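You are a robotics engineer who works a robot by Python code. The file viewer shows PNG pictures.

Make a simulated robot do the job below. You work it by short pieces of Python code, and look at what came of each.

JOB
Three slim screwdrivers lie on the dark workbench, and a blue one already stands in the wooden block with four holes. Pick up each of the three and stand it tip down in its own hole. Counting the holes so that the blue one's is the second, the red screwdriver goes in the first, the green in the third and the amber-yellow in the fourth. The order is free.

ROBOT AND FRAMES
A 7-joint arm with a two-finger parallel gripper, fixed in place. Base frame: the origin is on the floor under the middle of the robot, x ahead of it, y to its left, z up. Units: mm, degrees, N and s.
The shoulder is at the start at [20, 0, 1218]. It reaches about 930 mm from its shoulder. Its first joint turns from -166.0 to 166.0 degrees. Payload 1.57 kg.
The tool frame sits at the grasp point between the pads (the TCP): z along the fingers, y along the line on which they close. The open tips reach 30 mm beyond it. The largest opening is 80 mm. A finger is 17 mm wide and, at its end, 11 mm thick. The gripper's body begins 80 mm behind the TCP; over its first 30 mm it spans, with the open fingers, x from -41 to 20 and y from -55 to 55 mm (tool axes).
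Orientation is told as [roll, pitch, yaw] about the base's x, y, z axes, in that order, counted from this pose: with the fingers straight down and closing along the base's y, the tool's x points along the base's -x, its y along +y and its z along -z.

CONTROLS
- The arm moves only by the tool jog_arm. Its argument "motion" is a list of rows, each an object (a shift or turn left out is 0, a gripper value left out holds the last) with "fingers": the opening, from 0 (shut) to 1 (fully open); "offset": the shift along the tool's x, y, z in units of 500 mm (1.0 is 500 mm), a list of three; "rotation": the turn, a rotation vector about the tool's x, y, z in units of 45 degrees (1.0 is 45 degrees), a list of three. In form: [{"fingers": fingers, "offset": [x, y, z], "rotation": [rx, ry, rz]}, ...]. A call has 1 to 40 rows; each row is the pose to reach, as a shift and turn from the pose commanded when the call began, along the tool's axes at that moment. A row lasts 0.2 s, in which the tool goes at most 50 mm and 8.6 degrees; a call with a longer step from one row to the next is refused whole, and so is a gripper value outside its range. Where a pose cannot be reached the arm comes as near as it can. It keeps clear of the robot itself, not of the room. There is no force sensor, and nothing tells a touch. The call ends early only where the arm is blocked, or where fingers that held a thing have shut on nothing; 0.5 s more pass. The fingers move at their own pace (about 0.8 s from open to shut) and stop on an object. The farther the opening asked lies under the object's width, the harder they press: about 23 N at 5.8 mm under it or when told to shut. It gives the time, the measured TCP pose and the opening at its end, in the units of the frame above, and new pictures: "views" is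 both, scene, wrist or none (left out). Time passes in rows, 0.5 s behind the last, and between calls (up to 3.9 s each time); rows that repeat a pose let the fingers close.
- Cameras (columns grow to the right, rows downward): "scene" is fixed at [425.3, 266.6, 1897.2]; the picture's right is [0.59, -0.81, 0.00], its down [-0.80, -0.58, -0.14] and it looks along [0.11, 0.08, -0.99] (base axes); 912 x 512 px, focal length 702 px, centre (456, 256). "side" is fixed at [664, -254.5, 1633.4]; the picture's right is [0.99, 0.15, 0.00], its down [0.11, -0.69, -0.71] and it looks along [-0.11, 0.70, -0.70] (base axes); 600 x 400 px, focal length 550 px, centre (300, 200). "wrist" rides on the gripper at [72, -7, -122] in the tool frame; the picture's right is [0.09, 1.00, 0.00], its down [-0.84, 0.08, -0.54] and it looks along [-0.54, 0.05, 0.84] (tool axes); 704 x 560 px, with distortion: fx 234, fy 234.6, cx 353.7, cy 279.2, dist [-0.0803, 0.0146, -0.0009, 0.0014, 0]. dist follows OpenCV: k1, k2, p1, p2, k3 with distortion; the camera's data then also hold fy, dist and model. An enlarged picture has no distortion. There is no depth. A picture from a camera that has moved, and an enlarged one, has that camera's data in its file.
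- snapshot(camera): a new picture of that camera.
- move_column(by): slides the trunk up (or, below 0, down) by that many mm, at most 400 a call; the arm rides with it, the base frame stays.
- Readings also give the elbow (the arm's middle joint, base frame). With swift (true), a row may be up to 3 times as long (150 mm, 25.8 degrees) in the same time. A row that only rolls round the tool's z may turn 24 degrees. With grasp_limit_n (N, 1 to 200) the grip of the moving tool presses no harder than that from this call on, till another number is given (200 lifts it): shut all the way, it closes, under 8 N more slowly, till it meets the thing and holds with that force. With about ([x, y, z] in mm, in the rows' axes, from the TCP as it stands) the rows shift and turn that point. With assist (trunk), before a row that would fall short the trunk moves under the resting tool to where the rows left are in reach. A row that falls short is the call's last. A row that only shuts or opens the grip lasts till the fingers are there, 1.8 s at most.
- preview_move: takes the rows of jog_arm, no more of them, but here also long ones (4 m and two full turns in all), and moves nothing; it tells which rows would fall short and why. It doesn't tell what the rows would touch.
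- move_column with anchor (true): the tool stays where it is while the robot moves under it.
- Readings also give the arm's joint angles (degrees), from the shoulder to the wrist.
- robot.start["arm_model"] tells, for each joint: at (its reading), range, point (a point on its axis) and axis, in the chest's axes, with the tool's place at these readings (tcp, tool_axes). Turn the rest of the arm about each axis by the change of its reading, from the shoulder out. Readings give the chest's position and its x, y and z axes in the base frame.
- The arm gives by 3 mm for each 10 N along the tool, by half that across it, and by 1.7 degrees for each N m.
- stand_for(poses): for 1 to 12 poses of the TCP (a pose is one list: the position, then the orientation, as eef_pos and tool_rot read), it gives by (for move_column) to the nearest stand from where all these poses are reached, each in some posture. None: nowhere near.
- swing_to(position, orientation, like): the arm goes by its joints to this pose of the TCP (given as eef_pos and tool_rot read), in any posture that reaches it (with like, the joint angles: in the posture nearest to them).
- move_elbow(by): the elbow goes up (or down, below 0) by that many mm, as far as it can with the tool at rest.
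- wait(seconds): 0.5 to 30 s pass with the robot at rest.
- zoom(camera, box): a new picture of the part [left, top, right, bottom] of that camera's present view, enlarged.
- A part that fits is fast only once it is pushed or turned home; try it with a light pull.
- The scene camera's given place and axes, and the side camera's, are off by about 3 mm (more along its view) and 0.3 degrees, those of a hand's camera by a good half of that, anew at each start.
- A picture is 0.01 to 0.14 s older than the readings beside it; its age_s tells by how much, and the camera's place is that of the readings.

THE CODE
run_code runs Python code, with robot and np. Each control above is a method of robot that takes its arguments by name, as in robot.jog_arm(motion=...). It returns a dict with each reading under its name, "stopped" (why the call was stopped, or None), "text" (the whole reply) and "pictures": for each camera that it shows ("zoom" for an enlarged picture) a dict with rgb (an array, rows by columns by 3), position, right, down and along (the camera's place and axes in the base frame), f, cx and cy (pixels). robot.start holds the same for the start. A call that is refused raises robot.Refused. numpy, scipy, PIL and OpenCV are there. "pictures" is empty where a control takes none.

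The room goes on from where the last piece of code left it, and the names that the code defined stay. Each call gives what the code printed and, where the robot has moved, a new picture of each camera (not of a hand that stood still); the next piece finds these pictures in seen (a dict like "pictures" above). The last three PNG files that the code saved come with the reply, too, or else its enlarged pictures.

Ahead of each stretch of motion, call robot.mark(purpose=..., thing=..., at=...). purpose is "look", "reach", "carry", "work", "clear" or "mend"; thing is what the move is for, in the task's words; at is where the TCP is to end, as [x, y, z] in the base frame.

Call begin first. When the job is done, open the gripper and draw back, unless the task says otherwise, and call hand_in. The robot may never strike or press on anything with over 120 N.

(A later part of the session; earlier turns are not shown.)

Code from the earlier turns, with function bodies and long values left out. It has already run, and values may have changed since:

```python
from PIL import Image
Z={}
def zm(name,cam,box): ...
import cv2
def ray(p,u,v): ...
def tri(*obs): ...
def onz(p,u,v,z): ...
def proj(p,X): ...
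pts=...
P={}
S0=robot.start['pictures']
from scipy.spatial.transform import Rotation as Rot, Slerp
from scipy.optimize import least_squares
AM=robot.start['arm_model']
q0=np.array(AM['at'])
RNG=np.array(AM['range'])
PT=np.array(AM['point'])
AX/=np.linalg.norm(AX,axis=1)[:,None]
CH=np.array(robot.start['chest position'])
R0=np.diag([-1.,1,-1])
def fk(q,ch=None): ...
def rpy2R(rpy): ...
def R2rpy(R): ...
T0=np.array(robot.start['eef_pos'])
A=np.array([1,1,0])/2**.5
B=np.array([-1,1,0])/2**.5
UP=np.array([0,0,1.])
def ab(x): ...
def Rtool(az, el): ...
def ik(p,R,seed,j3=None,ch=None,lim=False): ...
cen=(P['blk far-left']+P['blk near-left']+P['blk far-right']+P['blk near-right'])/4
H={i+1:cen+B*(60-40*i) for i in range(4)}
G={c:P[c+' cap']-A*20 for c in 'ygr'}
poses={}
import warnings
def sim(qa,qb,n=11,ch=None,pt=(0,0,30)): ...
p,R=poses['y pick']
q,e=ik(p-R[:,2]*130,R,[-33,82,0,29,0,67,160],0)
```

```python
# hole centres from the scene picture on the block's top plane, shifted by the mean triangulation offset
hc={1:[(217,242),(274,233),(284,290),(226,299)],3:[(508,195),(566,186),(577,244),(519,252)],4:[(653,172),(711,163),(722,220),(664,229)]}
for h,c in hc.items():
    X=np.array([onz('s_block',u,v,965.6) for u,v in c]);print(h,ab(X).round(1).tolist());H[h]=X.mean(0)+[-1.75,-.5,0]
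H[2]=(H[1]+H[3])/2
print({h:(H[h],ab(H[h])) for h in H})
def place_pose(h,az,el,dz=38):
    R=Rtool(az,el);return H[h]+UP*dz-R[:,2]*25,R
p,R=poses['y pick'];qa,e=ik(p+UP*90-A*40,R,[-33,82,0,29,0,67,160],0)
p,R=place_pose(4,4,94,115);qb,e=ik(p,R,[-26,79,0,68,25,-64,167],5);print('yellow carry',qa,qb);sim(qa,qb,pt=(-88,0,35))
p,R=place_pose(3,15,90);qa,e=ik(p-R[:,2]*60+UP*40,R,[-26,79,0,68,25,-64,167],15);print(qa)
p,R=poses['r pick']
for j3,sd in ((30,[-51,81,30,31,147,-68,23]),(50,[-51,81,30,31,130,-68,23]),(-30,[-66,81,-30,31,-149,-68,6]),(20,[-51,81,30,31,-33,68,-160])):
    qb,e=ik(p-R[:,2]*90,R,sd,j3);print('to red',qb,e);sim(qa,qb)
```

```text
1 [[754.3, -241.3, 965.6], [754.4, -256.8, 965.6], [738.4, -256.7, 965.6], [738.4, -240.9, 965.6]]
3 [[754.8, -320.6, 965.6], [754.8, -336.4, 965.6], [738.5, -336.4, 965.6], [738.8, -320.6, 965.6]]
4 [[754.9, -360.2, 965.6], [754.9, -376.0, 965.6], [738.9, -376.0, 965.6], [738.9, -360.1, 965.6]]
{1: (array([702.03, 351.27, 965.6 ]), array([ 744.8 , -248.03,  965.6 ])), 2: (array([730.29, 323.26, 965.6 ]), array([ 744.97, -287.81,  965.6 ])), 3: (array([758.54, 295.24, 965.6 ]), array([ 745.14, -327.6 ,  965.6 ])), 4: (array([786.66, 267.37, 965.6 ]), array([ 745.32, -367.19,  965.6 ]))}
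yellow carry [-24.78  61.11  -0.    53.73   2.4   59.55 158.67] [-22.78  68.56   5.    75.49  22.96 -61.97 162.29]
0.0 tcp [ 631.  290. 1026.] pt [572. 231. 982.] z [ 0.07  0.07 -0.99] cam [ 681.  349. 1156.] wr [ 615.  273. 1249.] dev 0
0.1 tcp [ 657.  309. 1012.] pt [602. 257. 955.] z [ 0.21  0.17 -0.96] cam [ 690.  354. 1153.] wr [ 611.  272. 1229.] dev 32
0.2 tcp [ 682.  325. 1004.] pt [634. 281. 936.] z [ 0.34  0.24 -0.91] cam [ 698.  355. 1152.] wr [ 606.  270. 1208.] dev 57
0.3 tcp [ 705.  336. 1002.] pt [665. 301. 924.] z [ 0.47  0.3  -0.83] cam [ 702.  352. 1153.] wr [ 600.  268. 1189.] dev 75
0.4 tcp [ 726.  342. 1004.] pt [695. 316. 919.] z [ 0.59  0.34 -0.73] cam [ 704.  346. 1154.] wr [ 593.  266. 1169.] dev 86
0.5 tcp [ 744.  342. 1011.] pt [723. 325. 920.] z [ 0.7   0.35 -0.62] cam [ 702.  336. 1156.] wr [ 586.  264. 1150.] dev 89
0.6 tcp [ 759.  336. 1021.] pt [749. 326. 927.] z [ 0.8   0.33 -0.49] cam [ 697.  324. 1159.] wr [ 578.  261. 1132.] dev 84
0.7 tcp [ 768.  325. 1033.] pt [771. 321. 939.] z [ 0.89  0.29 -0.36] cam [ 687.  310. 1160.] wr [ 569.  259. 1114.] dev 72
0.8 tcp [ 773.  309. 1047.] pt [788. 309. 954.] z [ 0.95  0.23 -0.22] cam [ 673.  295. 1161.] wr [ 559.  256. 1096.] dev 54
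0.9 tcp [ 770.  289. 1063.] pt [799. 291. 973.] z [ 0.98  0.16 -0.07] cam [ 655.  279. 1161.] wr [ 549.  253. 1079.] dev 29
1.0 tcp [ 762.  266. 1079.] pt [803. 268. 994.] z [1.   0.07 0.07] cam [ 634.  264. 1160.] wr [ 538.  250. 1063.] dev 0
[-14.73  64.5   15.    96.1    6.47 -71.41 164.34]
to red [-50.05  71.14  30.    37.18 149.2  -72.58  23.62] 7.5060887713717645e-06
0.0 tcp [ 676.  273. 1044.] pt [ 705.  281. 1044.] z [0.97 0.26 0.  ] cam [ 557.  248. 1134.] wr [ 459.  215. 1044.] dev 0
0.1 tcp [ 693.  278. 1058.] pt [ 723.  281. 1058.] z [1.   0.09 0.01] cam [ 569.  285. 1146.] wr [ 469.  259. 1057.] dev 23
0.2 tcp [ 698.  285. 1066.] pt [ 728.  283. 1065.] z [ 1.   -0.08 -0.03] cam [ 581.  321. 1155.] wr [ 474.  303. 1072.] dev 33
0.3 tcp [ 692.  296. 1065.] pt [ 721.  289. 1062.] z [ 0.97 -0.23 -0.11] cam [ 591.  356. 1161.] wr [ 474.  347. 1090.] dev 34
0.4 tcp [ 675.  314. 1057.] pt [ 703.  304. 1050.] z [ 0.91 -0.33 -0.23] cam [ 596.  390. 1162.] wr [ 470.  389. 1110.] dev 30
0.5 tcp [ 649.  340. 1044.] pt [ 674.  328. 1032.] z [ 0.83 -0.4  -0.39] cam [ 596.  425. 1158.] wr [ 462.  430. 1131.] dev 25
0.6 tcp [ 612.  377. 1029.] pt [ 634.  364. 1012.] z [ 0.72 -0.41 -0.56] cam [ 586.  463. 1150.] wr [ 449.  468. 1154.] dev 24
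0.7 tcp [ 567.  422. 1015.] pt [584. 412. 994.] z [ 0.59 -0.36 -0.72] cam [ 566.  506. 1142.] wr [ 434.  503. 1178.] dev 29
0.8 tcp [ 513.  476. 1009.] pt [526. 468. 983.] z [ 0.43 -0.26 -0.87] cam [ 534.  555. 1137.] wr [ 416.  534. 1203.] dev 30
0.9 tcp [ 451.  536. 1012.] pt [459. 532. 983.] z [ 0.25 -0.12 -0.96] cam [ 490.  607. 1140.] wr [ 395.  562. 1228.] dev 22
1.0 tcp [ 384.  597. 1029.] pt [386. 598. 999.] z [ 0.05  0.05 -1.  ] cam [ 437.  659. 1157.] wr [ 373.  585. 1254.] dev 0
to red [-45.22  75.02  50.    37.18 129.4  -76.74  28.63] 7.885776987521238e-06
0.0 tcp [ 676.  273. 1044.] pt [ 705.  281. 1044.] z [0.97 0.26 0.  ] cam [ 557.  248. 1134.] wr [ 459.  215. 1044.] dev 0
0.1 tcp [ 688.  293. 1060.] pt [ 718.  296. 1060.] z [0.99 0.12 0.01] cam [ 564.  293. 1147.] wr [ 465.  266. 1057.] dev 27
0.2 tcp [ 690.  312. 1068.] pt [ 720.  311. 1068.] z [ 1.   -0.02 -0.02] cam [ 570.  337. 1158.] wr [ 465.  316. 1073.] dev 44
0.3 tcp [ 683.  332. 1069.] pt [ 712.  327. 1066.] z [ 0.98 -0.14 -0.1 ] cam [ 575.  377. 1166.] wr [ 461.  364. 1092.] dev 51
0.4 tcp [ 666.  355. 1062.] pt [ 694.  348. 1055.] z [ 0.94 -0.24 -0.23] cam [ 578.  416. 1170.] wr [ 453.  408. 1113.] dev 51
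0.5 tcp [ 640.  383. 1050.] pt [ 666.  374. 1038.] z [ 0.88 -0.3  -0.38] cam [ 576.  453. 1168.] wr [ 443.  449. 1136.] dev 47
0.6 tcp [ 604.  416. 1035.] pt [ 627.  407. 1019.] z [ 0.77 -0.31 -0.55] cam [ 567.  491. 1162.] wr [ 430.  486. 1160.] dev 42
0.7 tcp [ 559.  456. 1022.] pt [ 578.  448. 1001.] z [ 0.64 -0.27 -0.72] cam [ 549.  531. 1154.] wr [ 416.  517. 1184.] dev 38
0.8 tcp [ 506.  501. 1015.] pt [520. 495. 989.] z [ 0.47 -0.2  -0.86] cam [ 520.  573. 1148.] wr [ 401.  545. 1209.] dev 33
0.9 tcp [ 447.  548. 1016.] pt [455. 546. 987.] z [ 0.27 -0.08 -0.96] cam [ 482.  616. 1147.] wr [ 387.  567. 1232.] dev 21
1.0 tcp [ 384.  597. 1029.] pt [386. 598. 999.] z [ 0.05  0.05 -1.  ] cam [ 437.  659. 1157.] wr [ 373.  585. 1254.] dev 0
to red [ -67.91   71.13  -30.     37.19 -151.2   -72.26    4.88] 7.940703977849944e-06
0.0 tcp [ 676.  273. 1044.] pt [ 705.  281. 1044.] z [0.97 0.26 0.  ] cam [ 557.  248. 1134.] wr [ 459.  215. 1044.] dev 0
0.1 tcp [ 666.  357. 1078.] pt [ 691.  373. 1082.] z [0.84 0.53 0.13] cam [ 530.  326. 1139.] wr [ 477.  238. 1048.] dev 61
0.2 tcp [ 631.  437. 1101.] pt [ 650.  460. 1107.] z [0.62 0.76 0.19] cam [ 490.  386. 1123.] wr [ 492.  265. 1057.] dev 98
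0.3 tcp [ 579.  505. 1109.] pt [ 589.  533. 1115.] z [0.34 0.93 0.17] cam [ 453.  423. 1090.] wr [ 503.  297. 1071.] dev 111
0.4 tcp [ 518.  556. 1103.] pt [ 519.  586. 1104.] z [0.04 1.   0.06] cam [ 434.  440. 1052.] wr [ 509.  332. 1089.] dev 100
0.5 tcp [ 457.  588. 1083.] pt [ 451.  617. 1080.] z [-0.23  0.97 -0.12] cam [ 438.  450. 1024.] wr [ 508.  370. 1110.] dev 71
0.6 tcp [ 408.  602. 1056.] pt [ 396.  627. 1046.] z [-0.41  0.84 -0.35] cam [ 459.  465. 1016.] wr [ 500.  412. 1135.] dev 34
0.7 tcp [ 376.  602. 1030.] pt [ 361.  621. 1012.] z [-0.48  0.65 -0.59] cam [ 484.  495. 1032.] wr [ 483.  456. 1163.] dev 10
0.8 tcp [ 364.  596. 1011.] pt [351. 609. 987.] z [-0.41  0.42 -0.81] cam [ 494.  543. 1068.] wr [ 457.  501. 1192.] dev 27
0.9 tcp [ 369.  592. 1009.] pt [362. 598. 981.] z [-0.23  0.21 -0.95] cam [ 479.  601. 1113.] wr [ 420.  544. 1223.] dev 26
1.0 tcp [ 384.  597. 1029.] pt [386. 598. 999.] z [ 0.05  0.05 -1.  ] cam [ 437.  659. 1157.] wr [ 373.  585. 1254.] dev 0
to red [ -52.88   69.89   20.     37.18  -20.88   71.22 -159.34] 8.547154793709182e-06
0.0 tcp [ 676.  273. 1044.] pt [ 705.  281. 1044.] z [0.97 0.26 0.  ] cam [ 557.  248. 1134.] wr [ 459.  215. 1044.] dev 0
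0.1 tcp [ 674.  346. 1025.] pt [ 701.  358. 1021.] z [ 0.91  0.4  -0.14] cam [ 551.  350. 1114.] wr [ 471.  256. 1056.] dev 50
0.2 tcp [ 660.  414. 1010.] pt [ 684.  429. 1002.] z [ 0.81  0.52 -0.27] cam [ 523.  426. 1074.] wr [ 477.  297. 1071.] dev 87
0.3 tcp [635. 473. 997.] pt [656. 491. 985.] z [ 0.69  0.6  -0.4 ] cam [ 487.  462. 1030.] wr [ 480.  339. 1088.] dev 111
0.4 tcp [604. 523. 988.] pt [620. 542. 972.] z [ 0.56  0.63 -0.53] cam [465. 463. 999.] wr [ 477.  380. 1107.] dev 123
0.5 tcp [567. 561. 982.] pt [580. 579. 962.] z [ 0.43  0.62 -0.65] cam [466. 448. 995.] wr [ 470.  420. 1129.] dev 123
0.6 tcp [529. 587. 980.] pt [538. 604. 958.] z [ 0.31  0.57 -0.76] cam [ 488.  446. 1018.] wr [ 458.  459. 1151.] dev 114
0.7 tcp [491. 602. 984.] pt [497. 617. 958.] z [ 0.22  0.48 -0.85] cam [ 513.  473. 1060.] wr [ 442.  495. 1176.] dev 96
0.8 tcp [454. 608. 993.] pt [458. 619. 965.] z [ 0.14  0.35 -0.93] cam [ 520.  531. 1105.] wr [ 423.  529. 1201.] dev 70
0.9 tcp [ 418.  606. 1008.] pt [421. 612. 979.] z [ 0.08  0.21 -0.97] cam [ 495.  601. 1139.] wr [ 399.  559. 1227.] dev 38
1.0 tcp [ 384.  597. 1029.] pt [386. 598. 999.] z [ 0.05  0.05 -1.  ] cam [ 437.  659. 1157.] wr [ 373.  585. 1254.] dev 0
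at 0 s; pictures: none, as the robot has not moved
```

```python
LM={'scrFR':onz(S0['scene'],419,208,908),'scrNR':onz(S0['scene'],444.5,366,908),'scrFL':onz(S0['scene'],157.5,249.5,908),'scrNL':onz(S0['scene'],174.5,411,908)}
SZ={'scene':(912,512),'side':(600,400),'wrist':(704,560)}
def zat(name,cam,X,k=6,p=None,save=False):
    p=p if p is not None else (S0[cam] if cam!='wrist' else robot.snapshot(camera='wrist')['pictures']['wrist'])
    u,v=proj(p,X)[0];W,Hh=SZ[cam];w,h=W/k,Hh/k
    if not(0<=u<W and 0<=v<Hh) or (X-p['position'])@p['along']<0: print(name,'out of view');return None
    l=int(np.clip(u-w/2,0,W-w));t=int(np.clip(v-h/2,0,Hh-h))
    z=robot.zoom(camera=cam,box=[l,t,int(l+w),int(t+h)])['pictures']['zoom'];Z[name]=z
    if save:Image.fromarray(z['rgb']).save(name+'.png')
    return z
def crop(name,X,r=40,s=3):
    u,v=np.round(proj(name,X)[0]).astype(int)
    im=Image.fromarray(Z[name]['rgb']).crop((u-r,v-r,u+r,v+r)).resize((2*r*s,2*r*s),Image.BICUBIC)
    a=np.array(im);cv2.putText(a,f'{name} {u-r},{v-r}',(2,12),0,0.45,(255,255,0),1)
    return a,(u-r,v-r)
def screw(name,X,r=40):
    u,v=np.round(proj(name,X)[0]).astype(int)
    a=np.array(Image.fromarray(Z[name]['rgb']).crop((u-r,v-r,u+r,v+r))).astype(float)
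    g=cv2.GaussianBlur(a,(0,0),0.7);m=((g[...,0]-g[...,1])>-2)&(g[...,0]>60)
    n,l,st,c=cv2.connectedComponentsWithStats(m.astype(np.uint8))
    i=1+np.argmin([np.hypot(*(c[j]-r))+(1000 if st[j,4]<30 else 0) for j in range(1,n)])
    return c[i]+[u-r+.5,v-r+.5]
OBS={};tiles=[]
for k,X in LM.items():
    row=[]
    for cam,tag in (('scene','s'),('side','d'),('wrist','w0')):
        n=f'{tag}_{k}'
        if zat(n,cam,X) is None: row.append(np.zeros((240,240,3),np.uint8));continue
        a,o=crop(n,X)
        try:
            c=screw(n,X);OBS[n]=c;cv2.drawMarker(a,tuple(((c-o)*3).astype(int).tolist()),(255,0,0),0,8,1)
        except Exception as e: print(n,e)
        row.append(a)
    tiles.append(np.vstack(row))
Image.fromarray(np.hstack(tiles)).save('lm.png')
zat('w0_g','wrist',P['g neck']+A*20,save=True);zat('w0_r','wrist',P['r neck']+A*20,save=True)
print(OBS)
```

```text
w0_scrFL out of view
w0_scrNL out of view
{'s_scrFR': array([457.25, 252.56]), 'd_scrFR': array([297.19, 204.04]), 'w0_scrFR': array([334.89, 278.26]), 's_scrNR': array([458.8 , 255.02]), 'd_scrNR': array([288.94, 206.11]), 'w0_scrNR': array([343.47, 293.95]), 's_scrFL': array([461.7 , 258.24]), 'd_scrFL': array([295.56, 205.34]), 's_scrNL': array([460.8 , 253.73]), 'd_scrNL': array([306., 202.])}
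at 0 s; pictures: lm.png, w0_g.png, w0_r.png
```

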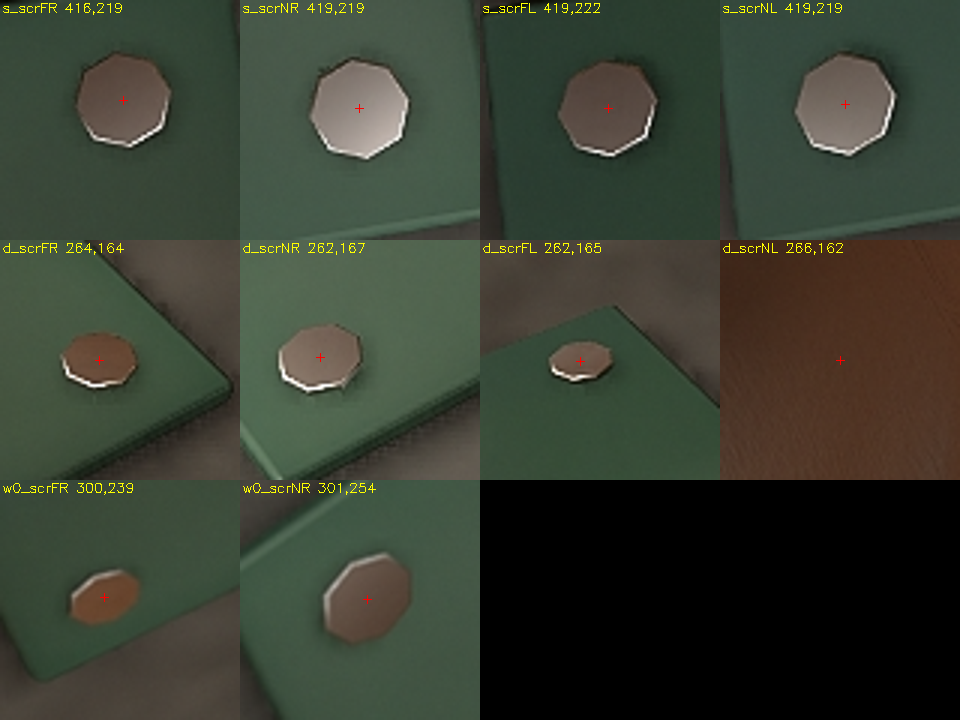

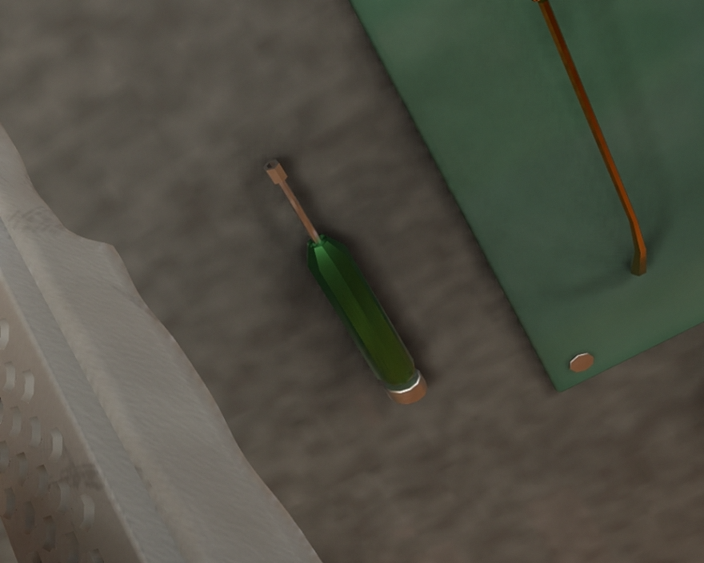

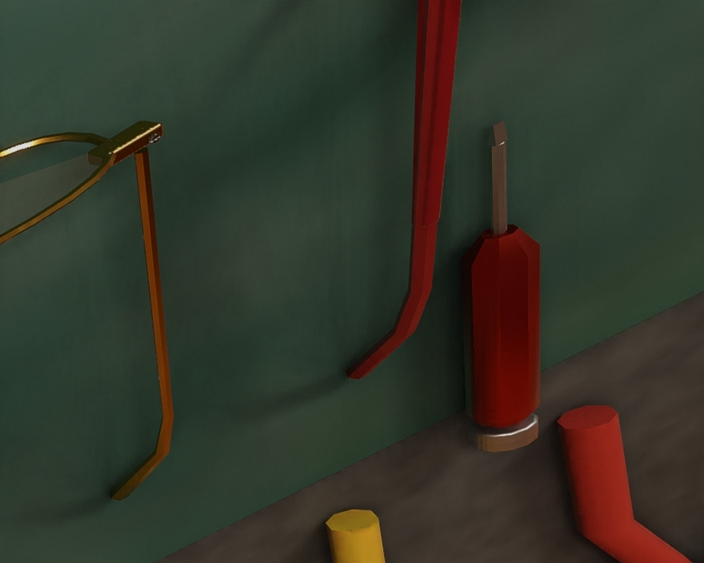

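```python
del OBS['d_scrNL'];OBS['w0_scrNR']=np.array([301+127.5/3,254+118.5/3])
print({a:b for a,b in Z['w0_g'].items() if a!='rgb'})
for k in ('scrFR','scrNR','scrFL'):
    o=[(n,*OBS[n]) for n in OBS if n.endswith(k)]
    pts[k]=tuple(o);print(k,tri(*o[:2])[0],tri(*o))
for k,o in {'g tip':('w0_g',272,164),'g neck':('w0_g',319,242),'g cap':('w0_g',407,388),'r tip':('w0_r',499,124),'r neck':('w0_r',500,233),'plier red R':('w0_r',588,417),'plier yel L':('w0_r',353,520)}.items():
    pts[k]=pts[k]+(o,);print(k,P[k],tri(*pts[k]))
state=dict(robot.start)
def upd(r):
    global state
    state=r
    print(r['text']);return r
def cur(): return np.array(state['eef_pos'],float),rpy2R(state['tool_rot'])
def rows_from(path,ref=None):
    p0,Rc=cur() if ref is None else ref
    out=[]
    for p,R,g in path:
        d={'offset':(Rc.T@(p-p0)/500).tolist(),'rotation':(np.degrees(Rot.from_matrix(Rc.T@R).as_rotvec())/45).tolist()}
        if g is not None:d['fingers']=float(g)/80
        out.append(d)
    return out
def ease(n,k=0.3):
    t=(np.arange(n)+.5)/n;v=np.minimum(1,np.minimum(t,1-t)/k);s=np.cumsum(v);return s/s[-1]
def bez(C,s):
    C=[np.array(c,float) for c in C]
    while len(C)>1:C=[a+(b-a)*s for a,b in zip(C,C[1:])]
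    return C[0]
def rint(Ra,Rb,s): return Ra@Rot.from_rotvec(Rot.from_matrix(Ra.T@Rb).as_rotvec()*np.clip(s,0,1)).as_matrix()
def check(path):
    p,R=cur();m=[0,0]
    for p2,R2,_ in path:
        m=[max(m[0],np.linalg.norm(p2-p)),max(m[1],np.degrees(Rot.from_matrix(R.T@R2).magnitude()))];p,R=p2,R2
    print('rows',len(path),'max step',np.round(m,1))
Ry=Rtool(45.2,5.5);Gy=P['y cap']-A*20
pre=Gy-Ry[:,2]*25+UP*40
p0,Rc=cur()
path=[(bez([p0,[540,240,1150],pre+UP*130-A*10,pre],s),rint(Rc,Ry,s/0.88),80+(28-80)*min(1,s/0.7)) for s in ease(24,0.2)]
check(path)
for p,R,g in path[::2]:print(p.round(0),R2rpy(R).round(0),round(g))
print(robot.preview_move(motion=rows_from(path))['text'])
```

```text
{'position': array([ 340.6,   79.5, 1258.3]), 'right': array([-0.09,  1.  , -0.  ]), 'down': array([0.84, 0.08, 0.54]), 'along': array([ 0.54,  0.05, -0.84]), 'f': 1301.7, 'cx': -410.4, 'cy': 290.6, 'age_s': 0.04}
scrFR [563.36 432.36 908.89] (array([563.62, 432.21, 907.79]), [array([-1.57, -0.94, -0.38]), array([ 2.  , -0.  , -0.28]), array([-0.44,  0.94,  0.66])])
scrNR [402.5  270.4  909.21] (array([402.81, 270.21, 909.81]), [array([-1.64, -1.11,  0.03]), array([2.07, 1.11, 0.05]), array([-0.44,  0.  , -0.08])])
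scrFL [296.15 697.67 909.05] (array([296.15, 697.67, 909.05]), [array([-1.59, -0.69, -0.1 ]), array([1.59, 0.69, 0.1 ])])
g tip [500.31 299.19 911.3 ] (array([500.29, 299.13, 910.78]), [array([-1.97, -0.88, -0.18]), array([ 1.96,  0.52, -0.05]), array([0.02, 0.36, 0.23])])
g neck [525.01 323.71 911.24] (array([525.04, 323.63, 910.9 ]), [array([-2.03, -0.91, -0.26]), array([2.08, 0.61, 0.08]), array([-0.06,  0.31,  0.19])])
g cap [576.69 375.39 911.8 ] (array([576.81, 375.25, 911.25]), [array([-1.72, -0.85, -0.36]), array([1.91, 0.3 , 0.03]), array([-0.19,  0.55,  0.33])])
r tip [327.61 539.9  914.92] (array([328.86, 539.5 , 914.16]), [array([-0.35, -1.28, -0.32]), array([ 2.85,  0.47, -0.83]), array([-2.5 ,  0.81,  1.15])])
r neck [352.03 564.58 914.52] (array([353.33, 564.09, 913.86]), [array([-0.59, -1.44, -0.4 ]), array([ 3.13,  0.56, -0.73]), array([-2.54,  0.89,  1.13])])
plier red R [398.1  644.15 910.48] (array([399.15, 644.06, 909.07]), [array([-0.5 , -1.17, -0.44]), array([ 2.74,  0.12, -0.87]), array([-2.25,  1.05,  1.31])])
plier yel L [435.97 601.03 910.44] (array([436.82, 600.88, 909.08]), [array([-0.77, -1.18, -0.41]), array([ 2.58,  0.05, -0.76]), array([-1.81,  1.13,  1.17])])
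rows 24 max step [27.4  8. ]
[ 414.   89. 1138.] [ 0.  0. -1.] 80
[ 431.  108. 1139.] [ 0.  0. -8.] 76
[ 463.  144. 1139.] [  1.   1. -21.] 70
[ 500.  183. 1136.] [  1.   1. -37.] 62
[ 535.  216. 1129.] [  2.   2. -53.] 54
[ 567.  245. 1117.] [  2.   3. -69.] 47
[ 595.  269. 1101.] [  2.   4. -85.] 39
[ 619.  288. 1081.] [   1.    4. -100.] 31
[ 638.  302. 1055.] [   1.    5. -116.] 28
[ 651.  312. 1024.] [   0.    5. -132.] 28
[658. 317. 994.] [  -0.    6. -135.] 28
[660. 318. 978.] [  -0.    6. -135.] 28
every row is in reach
at 0 s; pictures: scene, wrist, side
```

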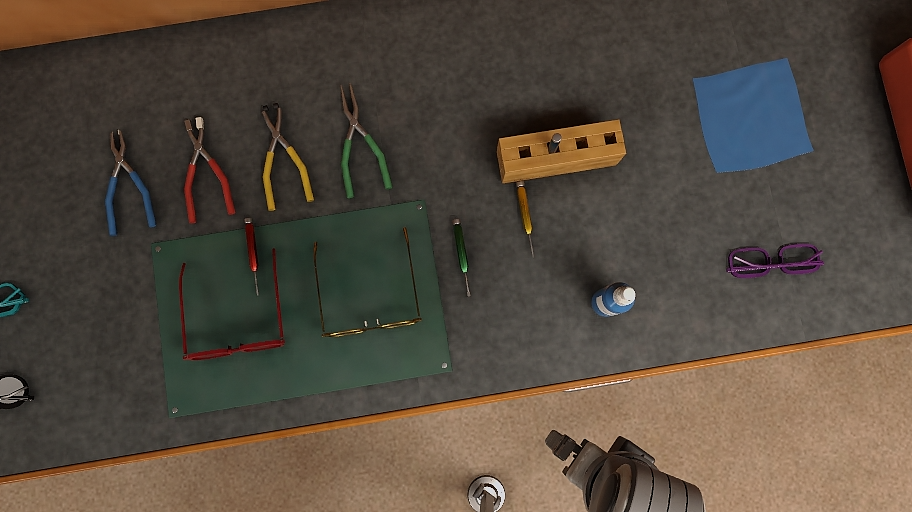

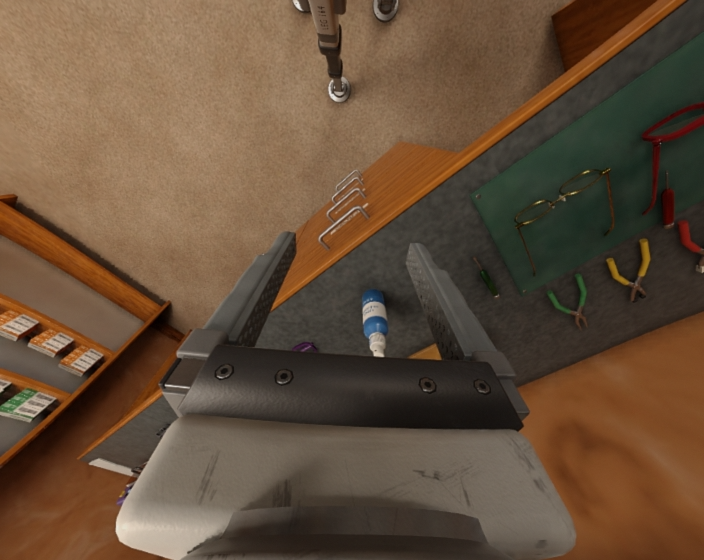

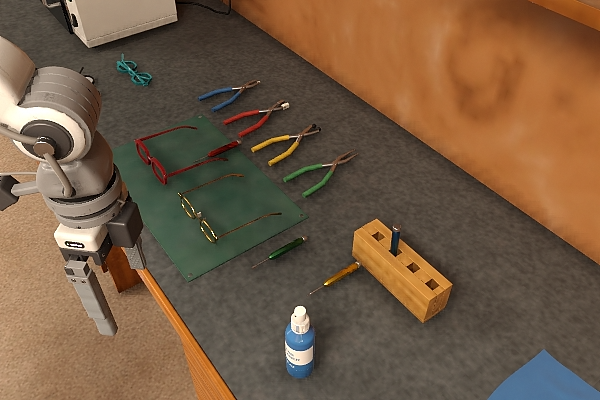

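```python
for nm,y in (('w0_fL',-40),('w0_fR',40)): zat(nm,'wrist',p0+Rc@[0,y,25])
robot.mark(purpose='reach',thing='amber-yellow screwdriver',at=(Gy-Ry[:,2]*25).round(1).tolist())
r=upd(robot.jog_arm(motion=rows_from(path)))
print(pre,R2rpy(Ry))
zat('w1_y','wrist',Gy-A*25+UP*15,k=3.5,save=True)
zat('d1_y','side',Gy+UP*25,k=5,save=True)
zat('w1_g','wrist',P['g neck']+A*20,k=3.5,save=True)
```

```text
t: 5.1
eef_pos: [659.7, 319.7, 975.5]
tool_rot: [0.0, 5.2, -134.4]
grip_width: 28.1
joint angles: [-30.1, 78.0, -17.2, 28.9, 19.7, 69.4, 155.3]
elbow: [335.7, 170.0, 1264.6]
joints allow a turn about the tool's z of: [20.0, -340.0]
trunk travel left (down, up): [-398.0, 82.0]
chest position: [0.3, -1.0, 1217.2]
chest axes: [[1.0, 0.0, -0.0001], [0.0, 1.0, 0.0], [0.0001, 0.0, 1.0]]
[659.66 318.53 975.63] [   0.     5.5 -134.8]
at 5 s; pictures: scene, wrist, side, w1_y.png, d1_y.png, w1_g.png
```

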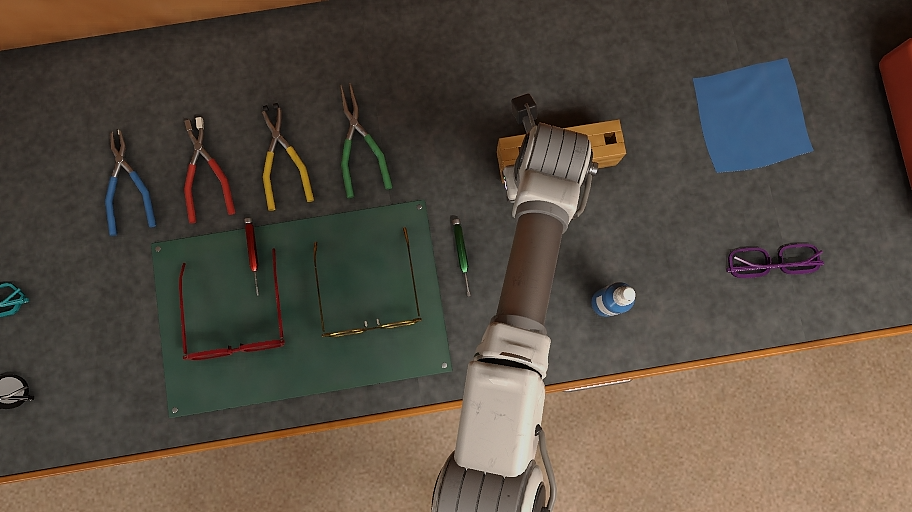

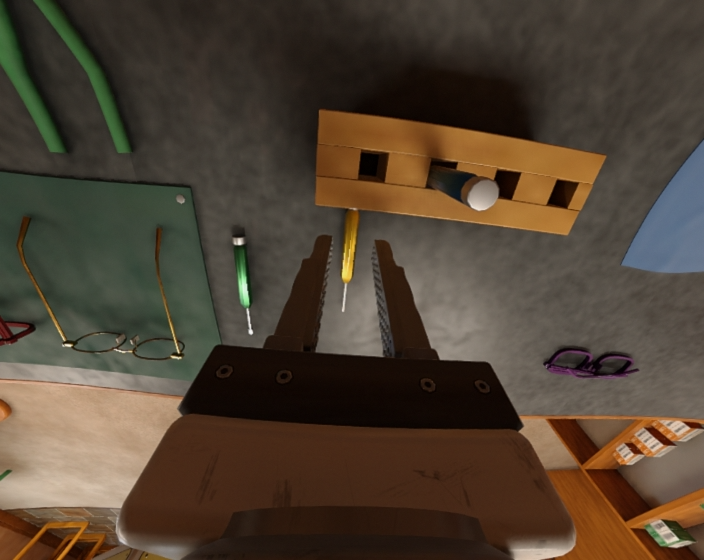

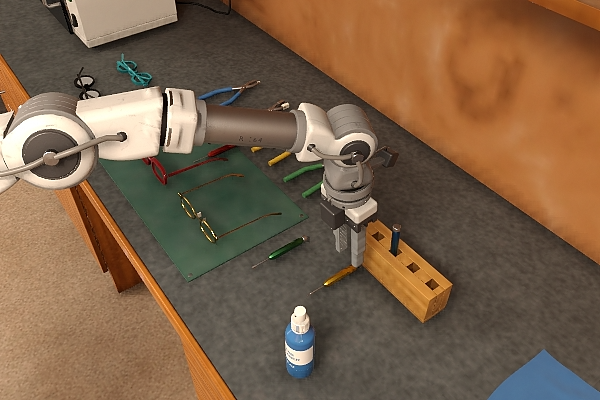

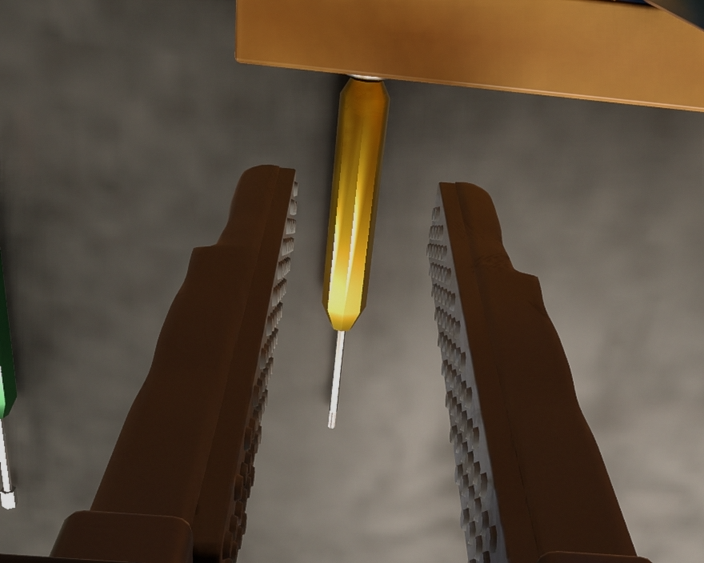

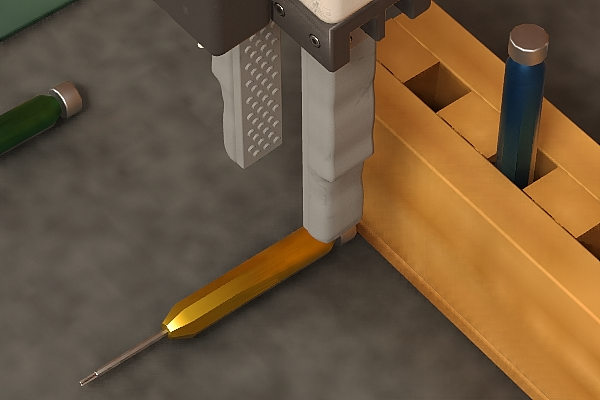

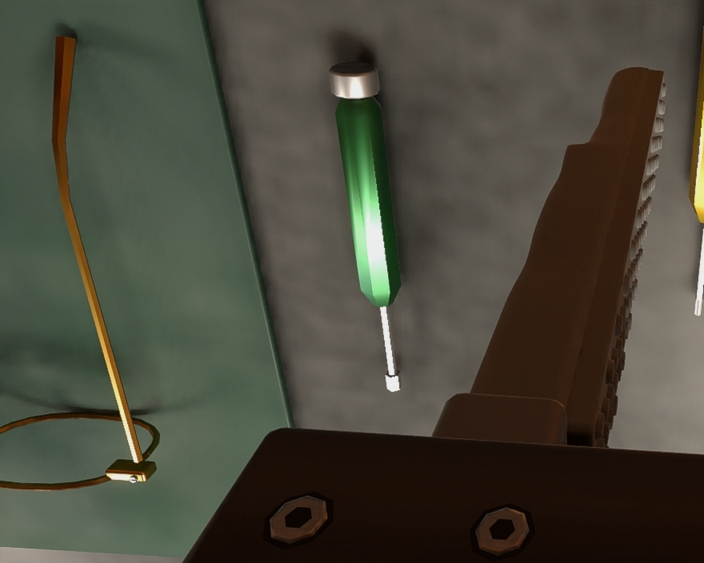

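```python
ST={'w0':(np.array(robot.start['eef_pos']),rpy2R(robot.start['tool_rot'])),'w1':cur()}
zat('w1_scrFR','wrist',np.array([563.5,432.3,908.5]))
zat('w1_bl','wrist',H[1],k=4,save=True)
zat('w1_br','wrist',(H[3]+H[4]*2)/3,k=4,save=True)
def tile(items,r=20,s=6,cols=4,name='t.png'):
    T=[]
    for n,u,v in items:
        u0,v0=int(round(u))-r,int(round(v))-r
        a=np.array(Image.fromarray(Z[n]['rgb']).crop((u0,v0,u0+2*r,v0+2*r)).resize((2*r*s,2*r*s),Image.BICUBIC))
        cv2.drawMarker(a,(int((u-u0)*s),int((v-v0)*s)),(0,255,255),0,10,1)
        cv2.putText(a,f'{n} {u:.1f},{v:.1f}',(2,12),0,0.45,(255,255,0),1);T.append(a)
    while len(T)%cols:T.append(np.zeros_like(T[0]))
    Image.fromarray(np.vstack([np.hstack(T[i:i+cols]) for i in range(0,len(T),cols)])).save(name)
pp,RR=ST['w0']
tile([('w1_y',296,168),('w1_y',439,182),('d1_y',244,168),('d1_y',282,143),('w1_y',341,330),('w1_y',331.5,428),('w1_g',383,306),('w1_g',393,391),
 ('w1_scrFR',*proj('w1_scrFR',[563.5,432.3,908.5])[0]),('w0_fL',*proj('w0_fL',pp+RR@[8.5,-40,30])[0]),('w0_fR',*proj('w0_fR',pp+RR@[8.5,40,30])[0]),('w1_g',355,83)],r=30,s=4)
```

```text
at 5 s; pictures: w1_bl.png, w1_br.png, t.png
```

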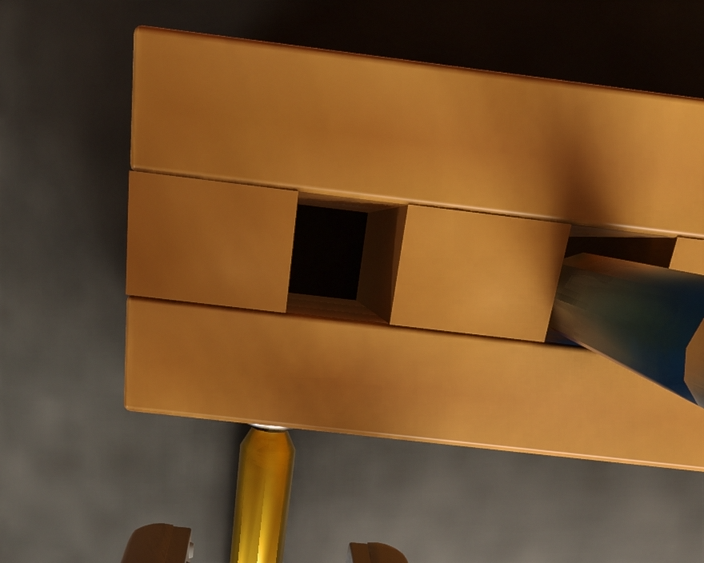

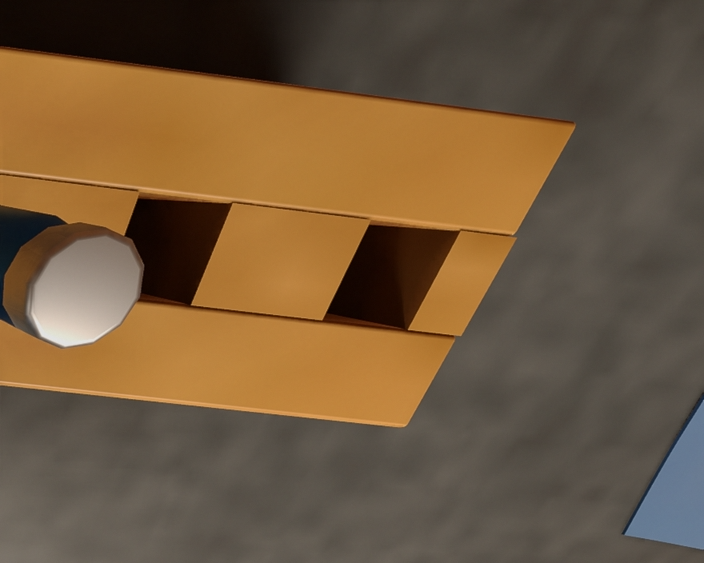

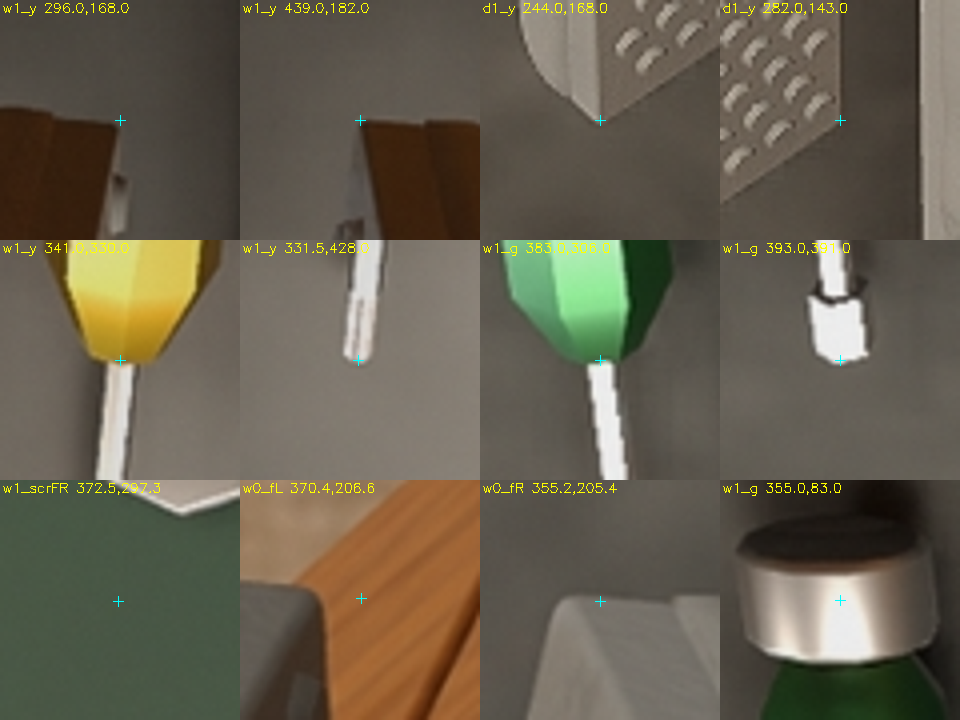

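```python
tile([('w1_scrFR',384,252),('w0_fL',361,206),('w0_fR',345,205),('w1_bl',298,189),('w1_bl',286,312),('w1_br',370,218),('w1_br',407,330),('w1_br',139,190)],r=40,s=3)
add={'blk far-left':('w1_bl',134,26),'blk near-left':('w1_bl',124,410),'blk far-right':('w1_br',576,123),'blk near-right':('w1_br',405,427),
'h1 fl':('w1_bl',298,189),'h1 nl':('w1_bl',286,312),'h3 fl':('w1_br',139,190),'h4 fl':('w1_br',370,218),'h4 nr':('w1_br',407,330),'blue cap':('w1_br',85,287),
'y tip':('w1_y',331.5,428),'y neck':('w1_y',341,328),'g tip':('w1_g',393,389),'g neck':('w1_g',383,304),'g cap':('w1_g',355,80),'scrFR':('w1_scrFR',384,252)}
for k,o in add.items():
    x0=tri(*pts[k])[0];pts[k]=tuple(pts[k])+(o,)
    print(k,ab(x0),ab(onz(*o,x0[2])-x0))
pp,RR=ST['w1']
print(RR.T@(Z['w1_y']['position']-pp),RR.T@Z['w1_y']['along'],ST['w0'][1].T@(Z['w0_g']['position']-ST['w0'][0]),ST['w0'][1].T@Z['w0_g']['along'])
print(proj('w1_y',[pp+RR@[8.5,-14,30],pp+RR@[8.5,14,30]]),proj('d1_y',[pp+RR@[-8.5,-14,30],pp+RR@[8.5,-14,30]]))
x,r=tri(('w1_y',295.5,169),('d1_y',282,143.5));print(RR.T@(x-pp),r)
```

```text
blk far-left [ 769.05 -216.25  965.99] [ 3.84 -0.03  0.  ]
blk near-left [ 720.25 -216.89  966.15] [5.8  0.67 0.  ]
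blk far-right [ 770.17 -384.77  964.87] [2.42 7.01 0.  ]
blk near-right [ 721.51 -384.9   965.1 ] [3.95 7.43 0.  ]
h1 fl [ 752.09 -240.08  966.87] [5.18 1.27 0.  ]
h1 nl [ 736.89 -240.12  965.68] [5.01 1.22 0.  ]
h3 fl [ 752.79 -319.35  966.42] [4.25 5.05 0.  ]
h4 fl [ 753.38 -359.2   965.93] [3.57 6.69 0.  ]
h4 nr [ 737.38 -375.04  965.27] [3.96 6.62 0.  ]
blue cap [ 741.39 -283.76 1023.62] [4.96 4.83 0.  ]
y tip [ 605.57 -241.56  910.66] [9.14 1.95 0.  ]
y neck [ 640.33 -241.56  911.63] [8.28 2.07 0.  ]
g tip [ 565.27 -142.24  910.78] [11.01 -0.73  0.  ]
g neck [ 600.1  -142.42  910.9 ] [ 9.91 -1.08  0.  ]
g cap [ 673.21 -142.53  911.25] [ 8.14 -1.7   0.  ]
scrFR [704.16 -92.92 907.79] [ 6.94 -2.85  0.  ]
[  70.42   -5.53 -121.62] [-0.54  0.05  0.84] [  71.69   -6.93 -120.9 ] [-0.54  0.05  0.84]
[[295.84 164.71]
 [433.98 176.53]] [[259.25 168.01]
 [299.13 141.06]]
[  5.4  -15.99  32.14] [array([-2.07,  0.48,  0.44]), array([ 2.07, -0.48, -0.44])]
at 5 s; pictures: t.png
```

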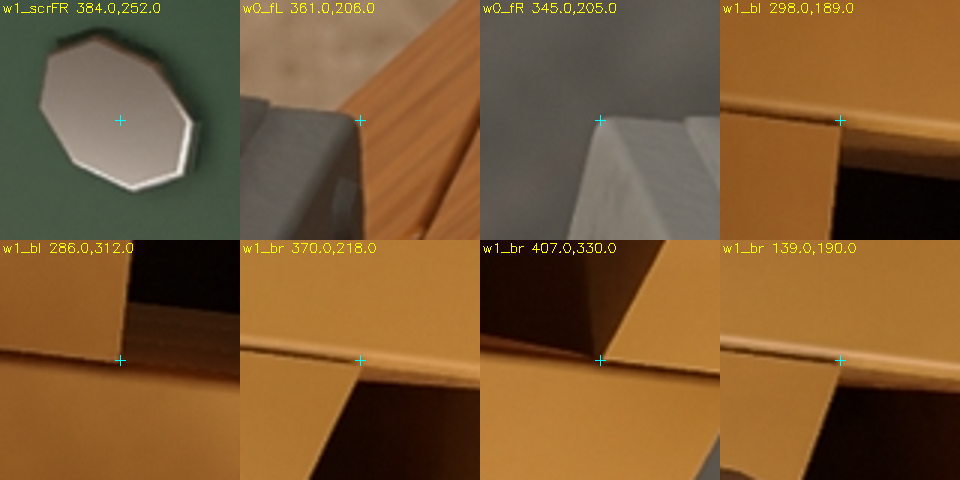

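```python
def camT(p): 
    if isinstance(p,str):p=Z[p]
    M=np.stack([p['right'],p['down'],p['along']],1);return np.array(p['position'],float),Rot.from_matrix(M).as_matrix()
c0,C0=camT('w0_g');c1,C1=camT('w1_y')
tp0=np.array([412.0,85.7,1137.0])
CAMp=R0.T@(c0-tp0);CAMR=R0.T@C0
def toolcam(p):
    c,C=camT(p);R=C@CAMR.T;return c-R@CAMp,R
t,R=toolcam('w1_y');print(CAMp,'from cam',t,R2rpy(R))
t,R,_,_=fk(np.array(state['joint angles']),np.array([0,0,1217.6]));print('fk',t,R2rpy(R))
def setobs(k,n,u,v): pts[k]=tuple(o for o in pts.get(k,()) if o[0]!=n)+((n,u,v),)
setobs('scrFR','w1_scrFR',382.3,249.5);setobs('h1 fl','w1_bl',298,190.5);setobs('h3 fl','w1_br',139,191);setobs('h4 fl','w1_br',370,219)
FING=[('w1_y',295.5,169,(1,-14.05),'w1_y'),('w1_y',439,182,(1,14.05),'w1_y'),('d1_y',244,168.5,(-1,-14.05),'w1_y'),('d1_y',282,143.5,(1,-14.05),'w1_y'),
('w0_fL',359,203.5,(1,-40),'w0_g'),('w0_fR',344,203.5,(1,40),'w0_g'),('d_fing',417,108,(1,40),'w0_g'),('d_fing',469,114,(-1,40),'w0_g')]
def camof(n): return {'s':0,'d':1,'w':2}[n[0]]
DC=np.zeros((3,6))
def corr(n,D=None,cam=None):
    D=DC if D is None else D
    p=dict(Z[n]) if isinstance(n,str) else dict(n)
    d=D[camof(n) if cam is None else cam];c,C=camT(p)
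    p['position']=c+C@d[:3];C=C@Rot.from_rotvec(np.radians(d[3:])).as_matrix()
    p['right'],p['down'],p['along']=C.T;return p
def BA():
    global DC,PB
    keys=list(pts)
    def res(x,show=False):
        D=x[:18].reshape(3,6);fw,fg,fz=x[18:21];cache={};r=[];PB_={}
        def cc(n):
            if n not in cache:cache[n]=corr(n,D)
            return cache[n]
        for k in keys:
            X,rr=tri(*[(cc(n),u,v) for n,u,v in pts[k]]);PB_[k]=X;r+= [e/0.3 for e in rr]
            if show:print(k,ab(X),np.round([np.linalg.norm(e) for e in rr],2))
        for n,u,v,(sx,y),ref in FING:
            t,R=toolcam(ref);X=t+R@[sx*(8.5+fw),y+np.sign(y)*fg,30+fz];o,d=ray(cc(n),u,v);e=(X-o)-d*((X-o)@d);r.append(e/0.3)
            if show:print(n,e)
        for grp in (['blk far-left','blk near-left','blk far-right','blk near-right','h1 fl','h1 nl','h3 fl','h4 fl','h4 nr'],['scrFR','scrNR','scrFL'],['y tip','y neck','y cap','g tip','g neck','g cap']):
            z=np.array([PB_[k][2] for k in grp]);r.append((z-z.mean())/0.4)
        r.append((D/np.array([[3,3,5,.3,.3,.3]]*2+[[1.7,1.7,2.5,.17,.17,.17]])).ravel());r.append([fw/.4,fg/.6,fz/.4])
        return PB_ if show else np.concatenate(r)
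    s=least_squares(res,np.r_[DC.ravel(),0,0,0],loss='soft_l1',f_scale=2)
    DC=s.x[:18].reshape(3,6);PB=res(s.x,True);print(DC,s.x[18:])
BA()
```

```text
[  71.4   -6.2 -121.3] from cam [659.97 318.49 975.59] [   0.19    5.35 -134.44]
fk [659.57 319.19 976.23] [   0.12    5.39 -134.42]
blk far-left [ 774.98 -215.67  960.62] [0.03 0.09 0.06]
blk near-left [ 725.64 -215.97  960.97] [0.17 0.18 0.28]
blk far-right [ 774.73 -385.5   960.44] [0.09 0.05 0.04]
blk near-right [ 725.55 -385.32  960.72] [0.12 0.38 0.4 ]
blk bot near-left [ 726.06 -216.13  898.98] [0.1 0.1]
blk bot near-right [ 725.23 -385.05  900.53] [0.31 0.31]
blue cap [ 746.58 -283.67 1018.72] [0.09 0.05 0.1 ]
h1 fl [ 758.02 -239.56  961.23] [0.25 0.45 0.32]
h1 nl [ 742.31 -239.63  960.51] [0.13 0.12 0.07]
h3 fl [ 758.04 -319.47  961.21] [0.26 0.29 0.16]
h4 fl [ 758.16 -359.62  961.06] [0.1  0.15 0.11]
h4 nr [ 741.83 -375.57  960.83] [0.08 0.12 0.09]
y tip [ 610.21 -240.35  905.04] [0.16 0.14 0.08]
y neck [ 645.28 -240.4   905.83] [0.17 0.1  0.13]
y cap [ 719.53 -240.49  905.13] [0. 0.]
g tip [ 570.18 -139.89  905.07] [0.17 0.14 0.25 0.16]
g neck [ 605.29 -140.26  905.37] [0.23 0.19 0.13 0.16]
g cap [ 679.18 -140.62  905.72] [0.18 0.18 0.3  0.34]
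r tip [620.36 154.93 908.34] [0.19 0.09 0.1 ]
r neck [655.37 154.81 908.18] [0.16 0.32 0.23]
r cap [729.26 154.71 908.07] [0.07 0.07]
glass temple R end [684.01 125.02 903.59] [0.04 0.04]
glass temple L end [684.23 254.26 903.86] [0.02 0.02]
plier red R [745.16 178.76 903.64] [0.07 0.13 0.11]
plier yel L [741.11 120.96 903.59] [0.1  0.14 0.15]
scrFR [710.58 -90.41 902.33] [0.15 0.14 0.09 0.13]
scrNR [480.41 -90.01 902.37] [0.07 0.11 0.12]
scrFL [711.16 289.82 902.3 ] [0.05 0.05]
w1_y [-0.03  0.01  0.01]
w1_y [-0.03  0.1  -0.03]
d1_y [-0.06 -0.15 -0.13]
d1_y [0.26 0.28 0.23]
w0_fL [0.13 0.08 0.04]
w0_fR [-0.07  0.11  0.01]
d_fing [ 0.22  0.06 -0.07]
d_fing [-0.21 -0.13  0.  ]
[[-3.28  0.88 -2.03  0.18 -0.01  0.3 ]
 [ 2.5   1.62  1.95  0.1   0.18  0.12]
 [ 0.68  0.74 -2.54  0.13  0.   -0.05]] [-0.17  0.74  0.04]
at 5 s; pictures: none, as the robot has not moved
```

```python
def cur():
    return toolcam(robot.snapshot(camera='wrist')['pictures']['wrist'])
def xy(a,b,z): return A*a+B*b+UP*z
Ry=Rtool(45.0,5.0);Gy=xy(701.5,-240.45,905.4)
tgt=Gy-Ry[:,2]*25.9
p0,Rc=cur()
path=[(p0+(tgt-p0)*np.array([min(1,s*1.3),min(1,s*1.3),s]),rint(Rc,Ry,s),None) for s in ease(6,0.45)]+[(tgt,Ry,0)]
check(path)
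robot.mark(purpose='reach',thing='amber-yellow screwdriver',at=tgt.round(1).tolist())
r=upd(robot.jog_arm(motion=rows_from(path)))
t,R=cur();print(tgt,t,R2rpy(R))
zat('w2_y','wrist',Gy-A*25,k=3.5,save=True)
zat('d2_y','side',Gy-A*25+UP*15,k=5,save=True)
```

```text
rows 7 max step [12.6  0.2]
t: 7.4
eef_pos: [661.8, 325.2, 930.5]
tool_rot: [-0.3, 5.1, -135.4]
grip_width: 0.0
joint angles: [-29.2, 89.7, -28.0, 12.9, 30.9, 74.2, 157.9]
elbow: [342.4, 158.9, 1189.4]
joints allow a turn about the tool's z of: [10.0, -330.0]
trunk travel left (down, up): [-398.0, 82.0]
chest position: [0.1, 0.9, 1219.1]
chest axes: [[1.0, 0.0, 0.0], [0.0, 1.0, 0.0], [0.0, 0.0, 1.0]]
[664.46 324.42 931.2 ] [662.21 324.87 929.85] [  -0.29    5.24 -135.38]
at 7 s; pictures: scene, wrist, side, w2_y.png, d2_y.png
```

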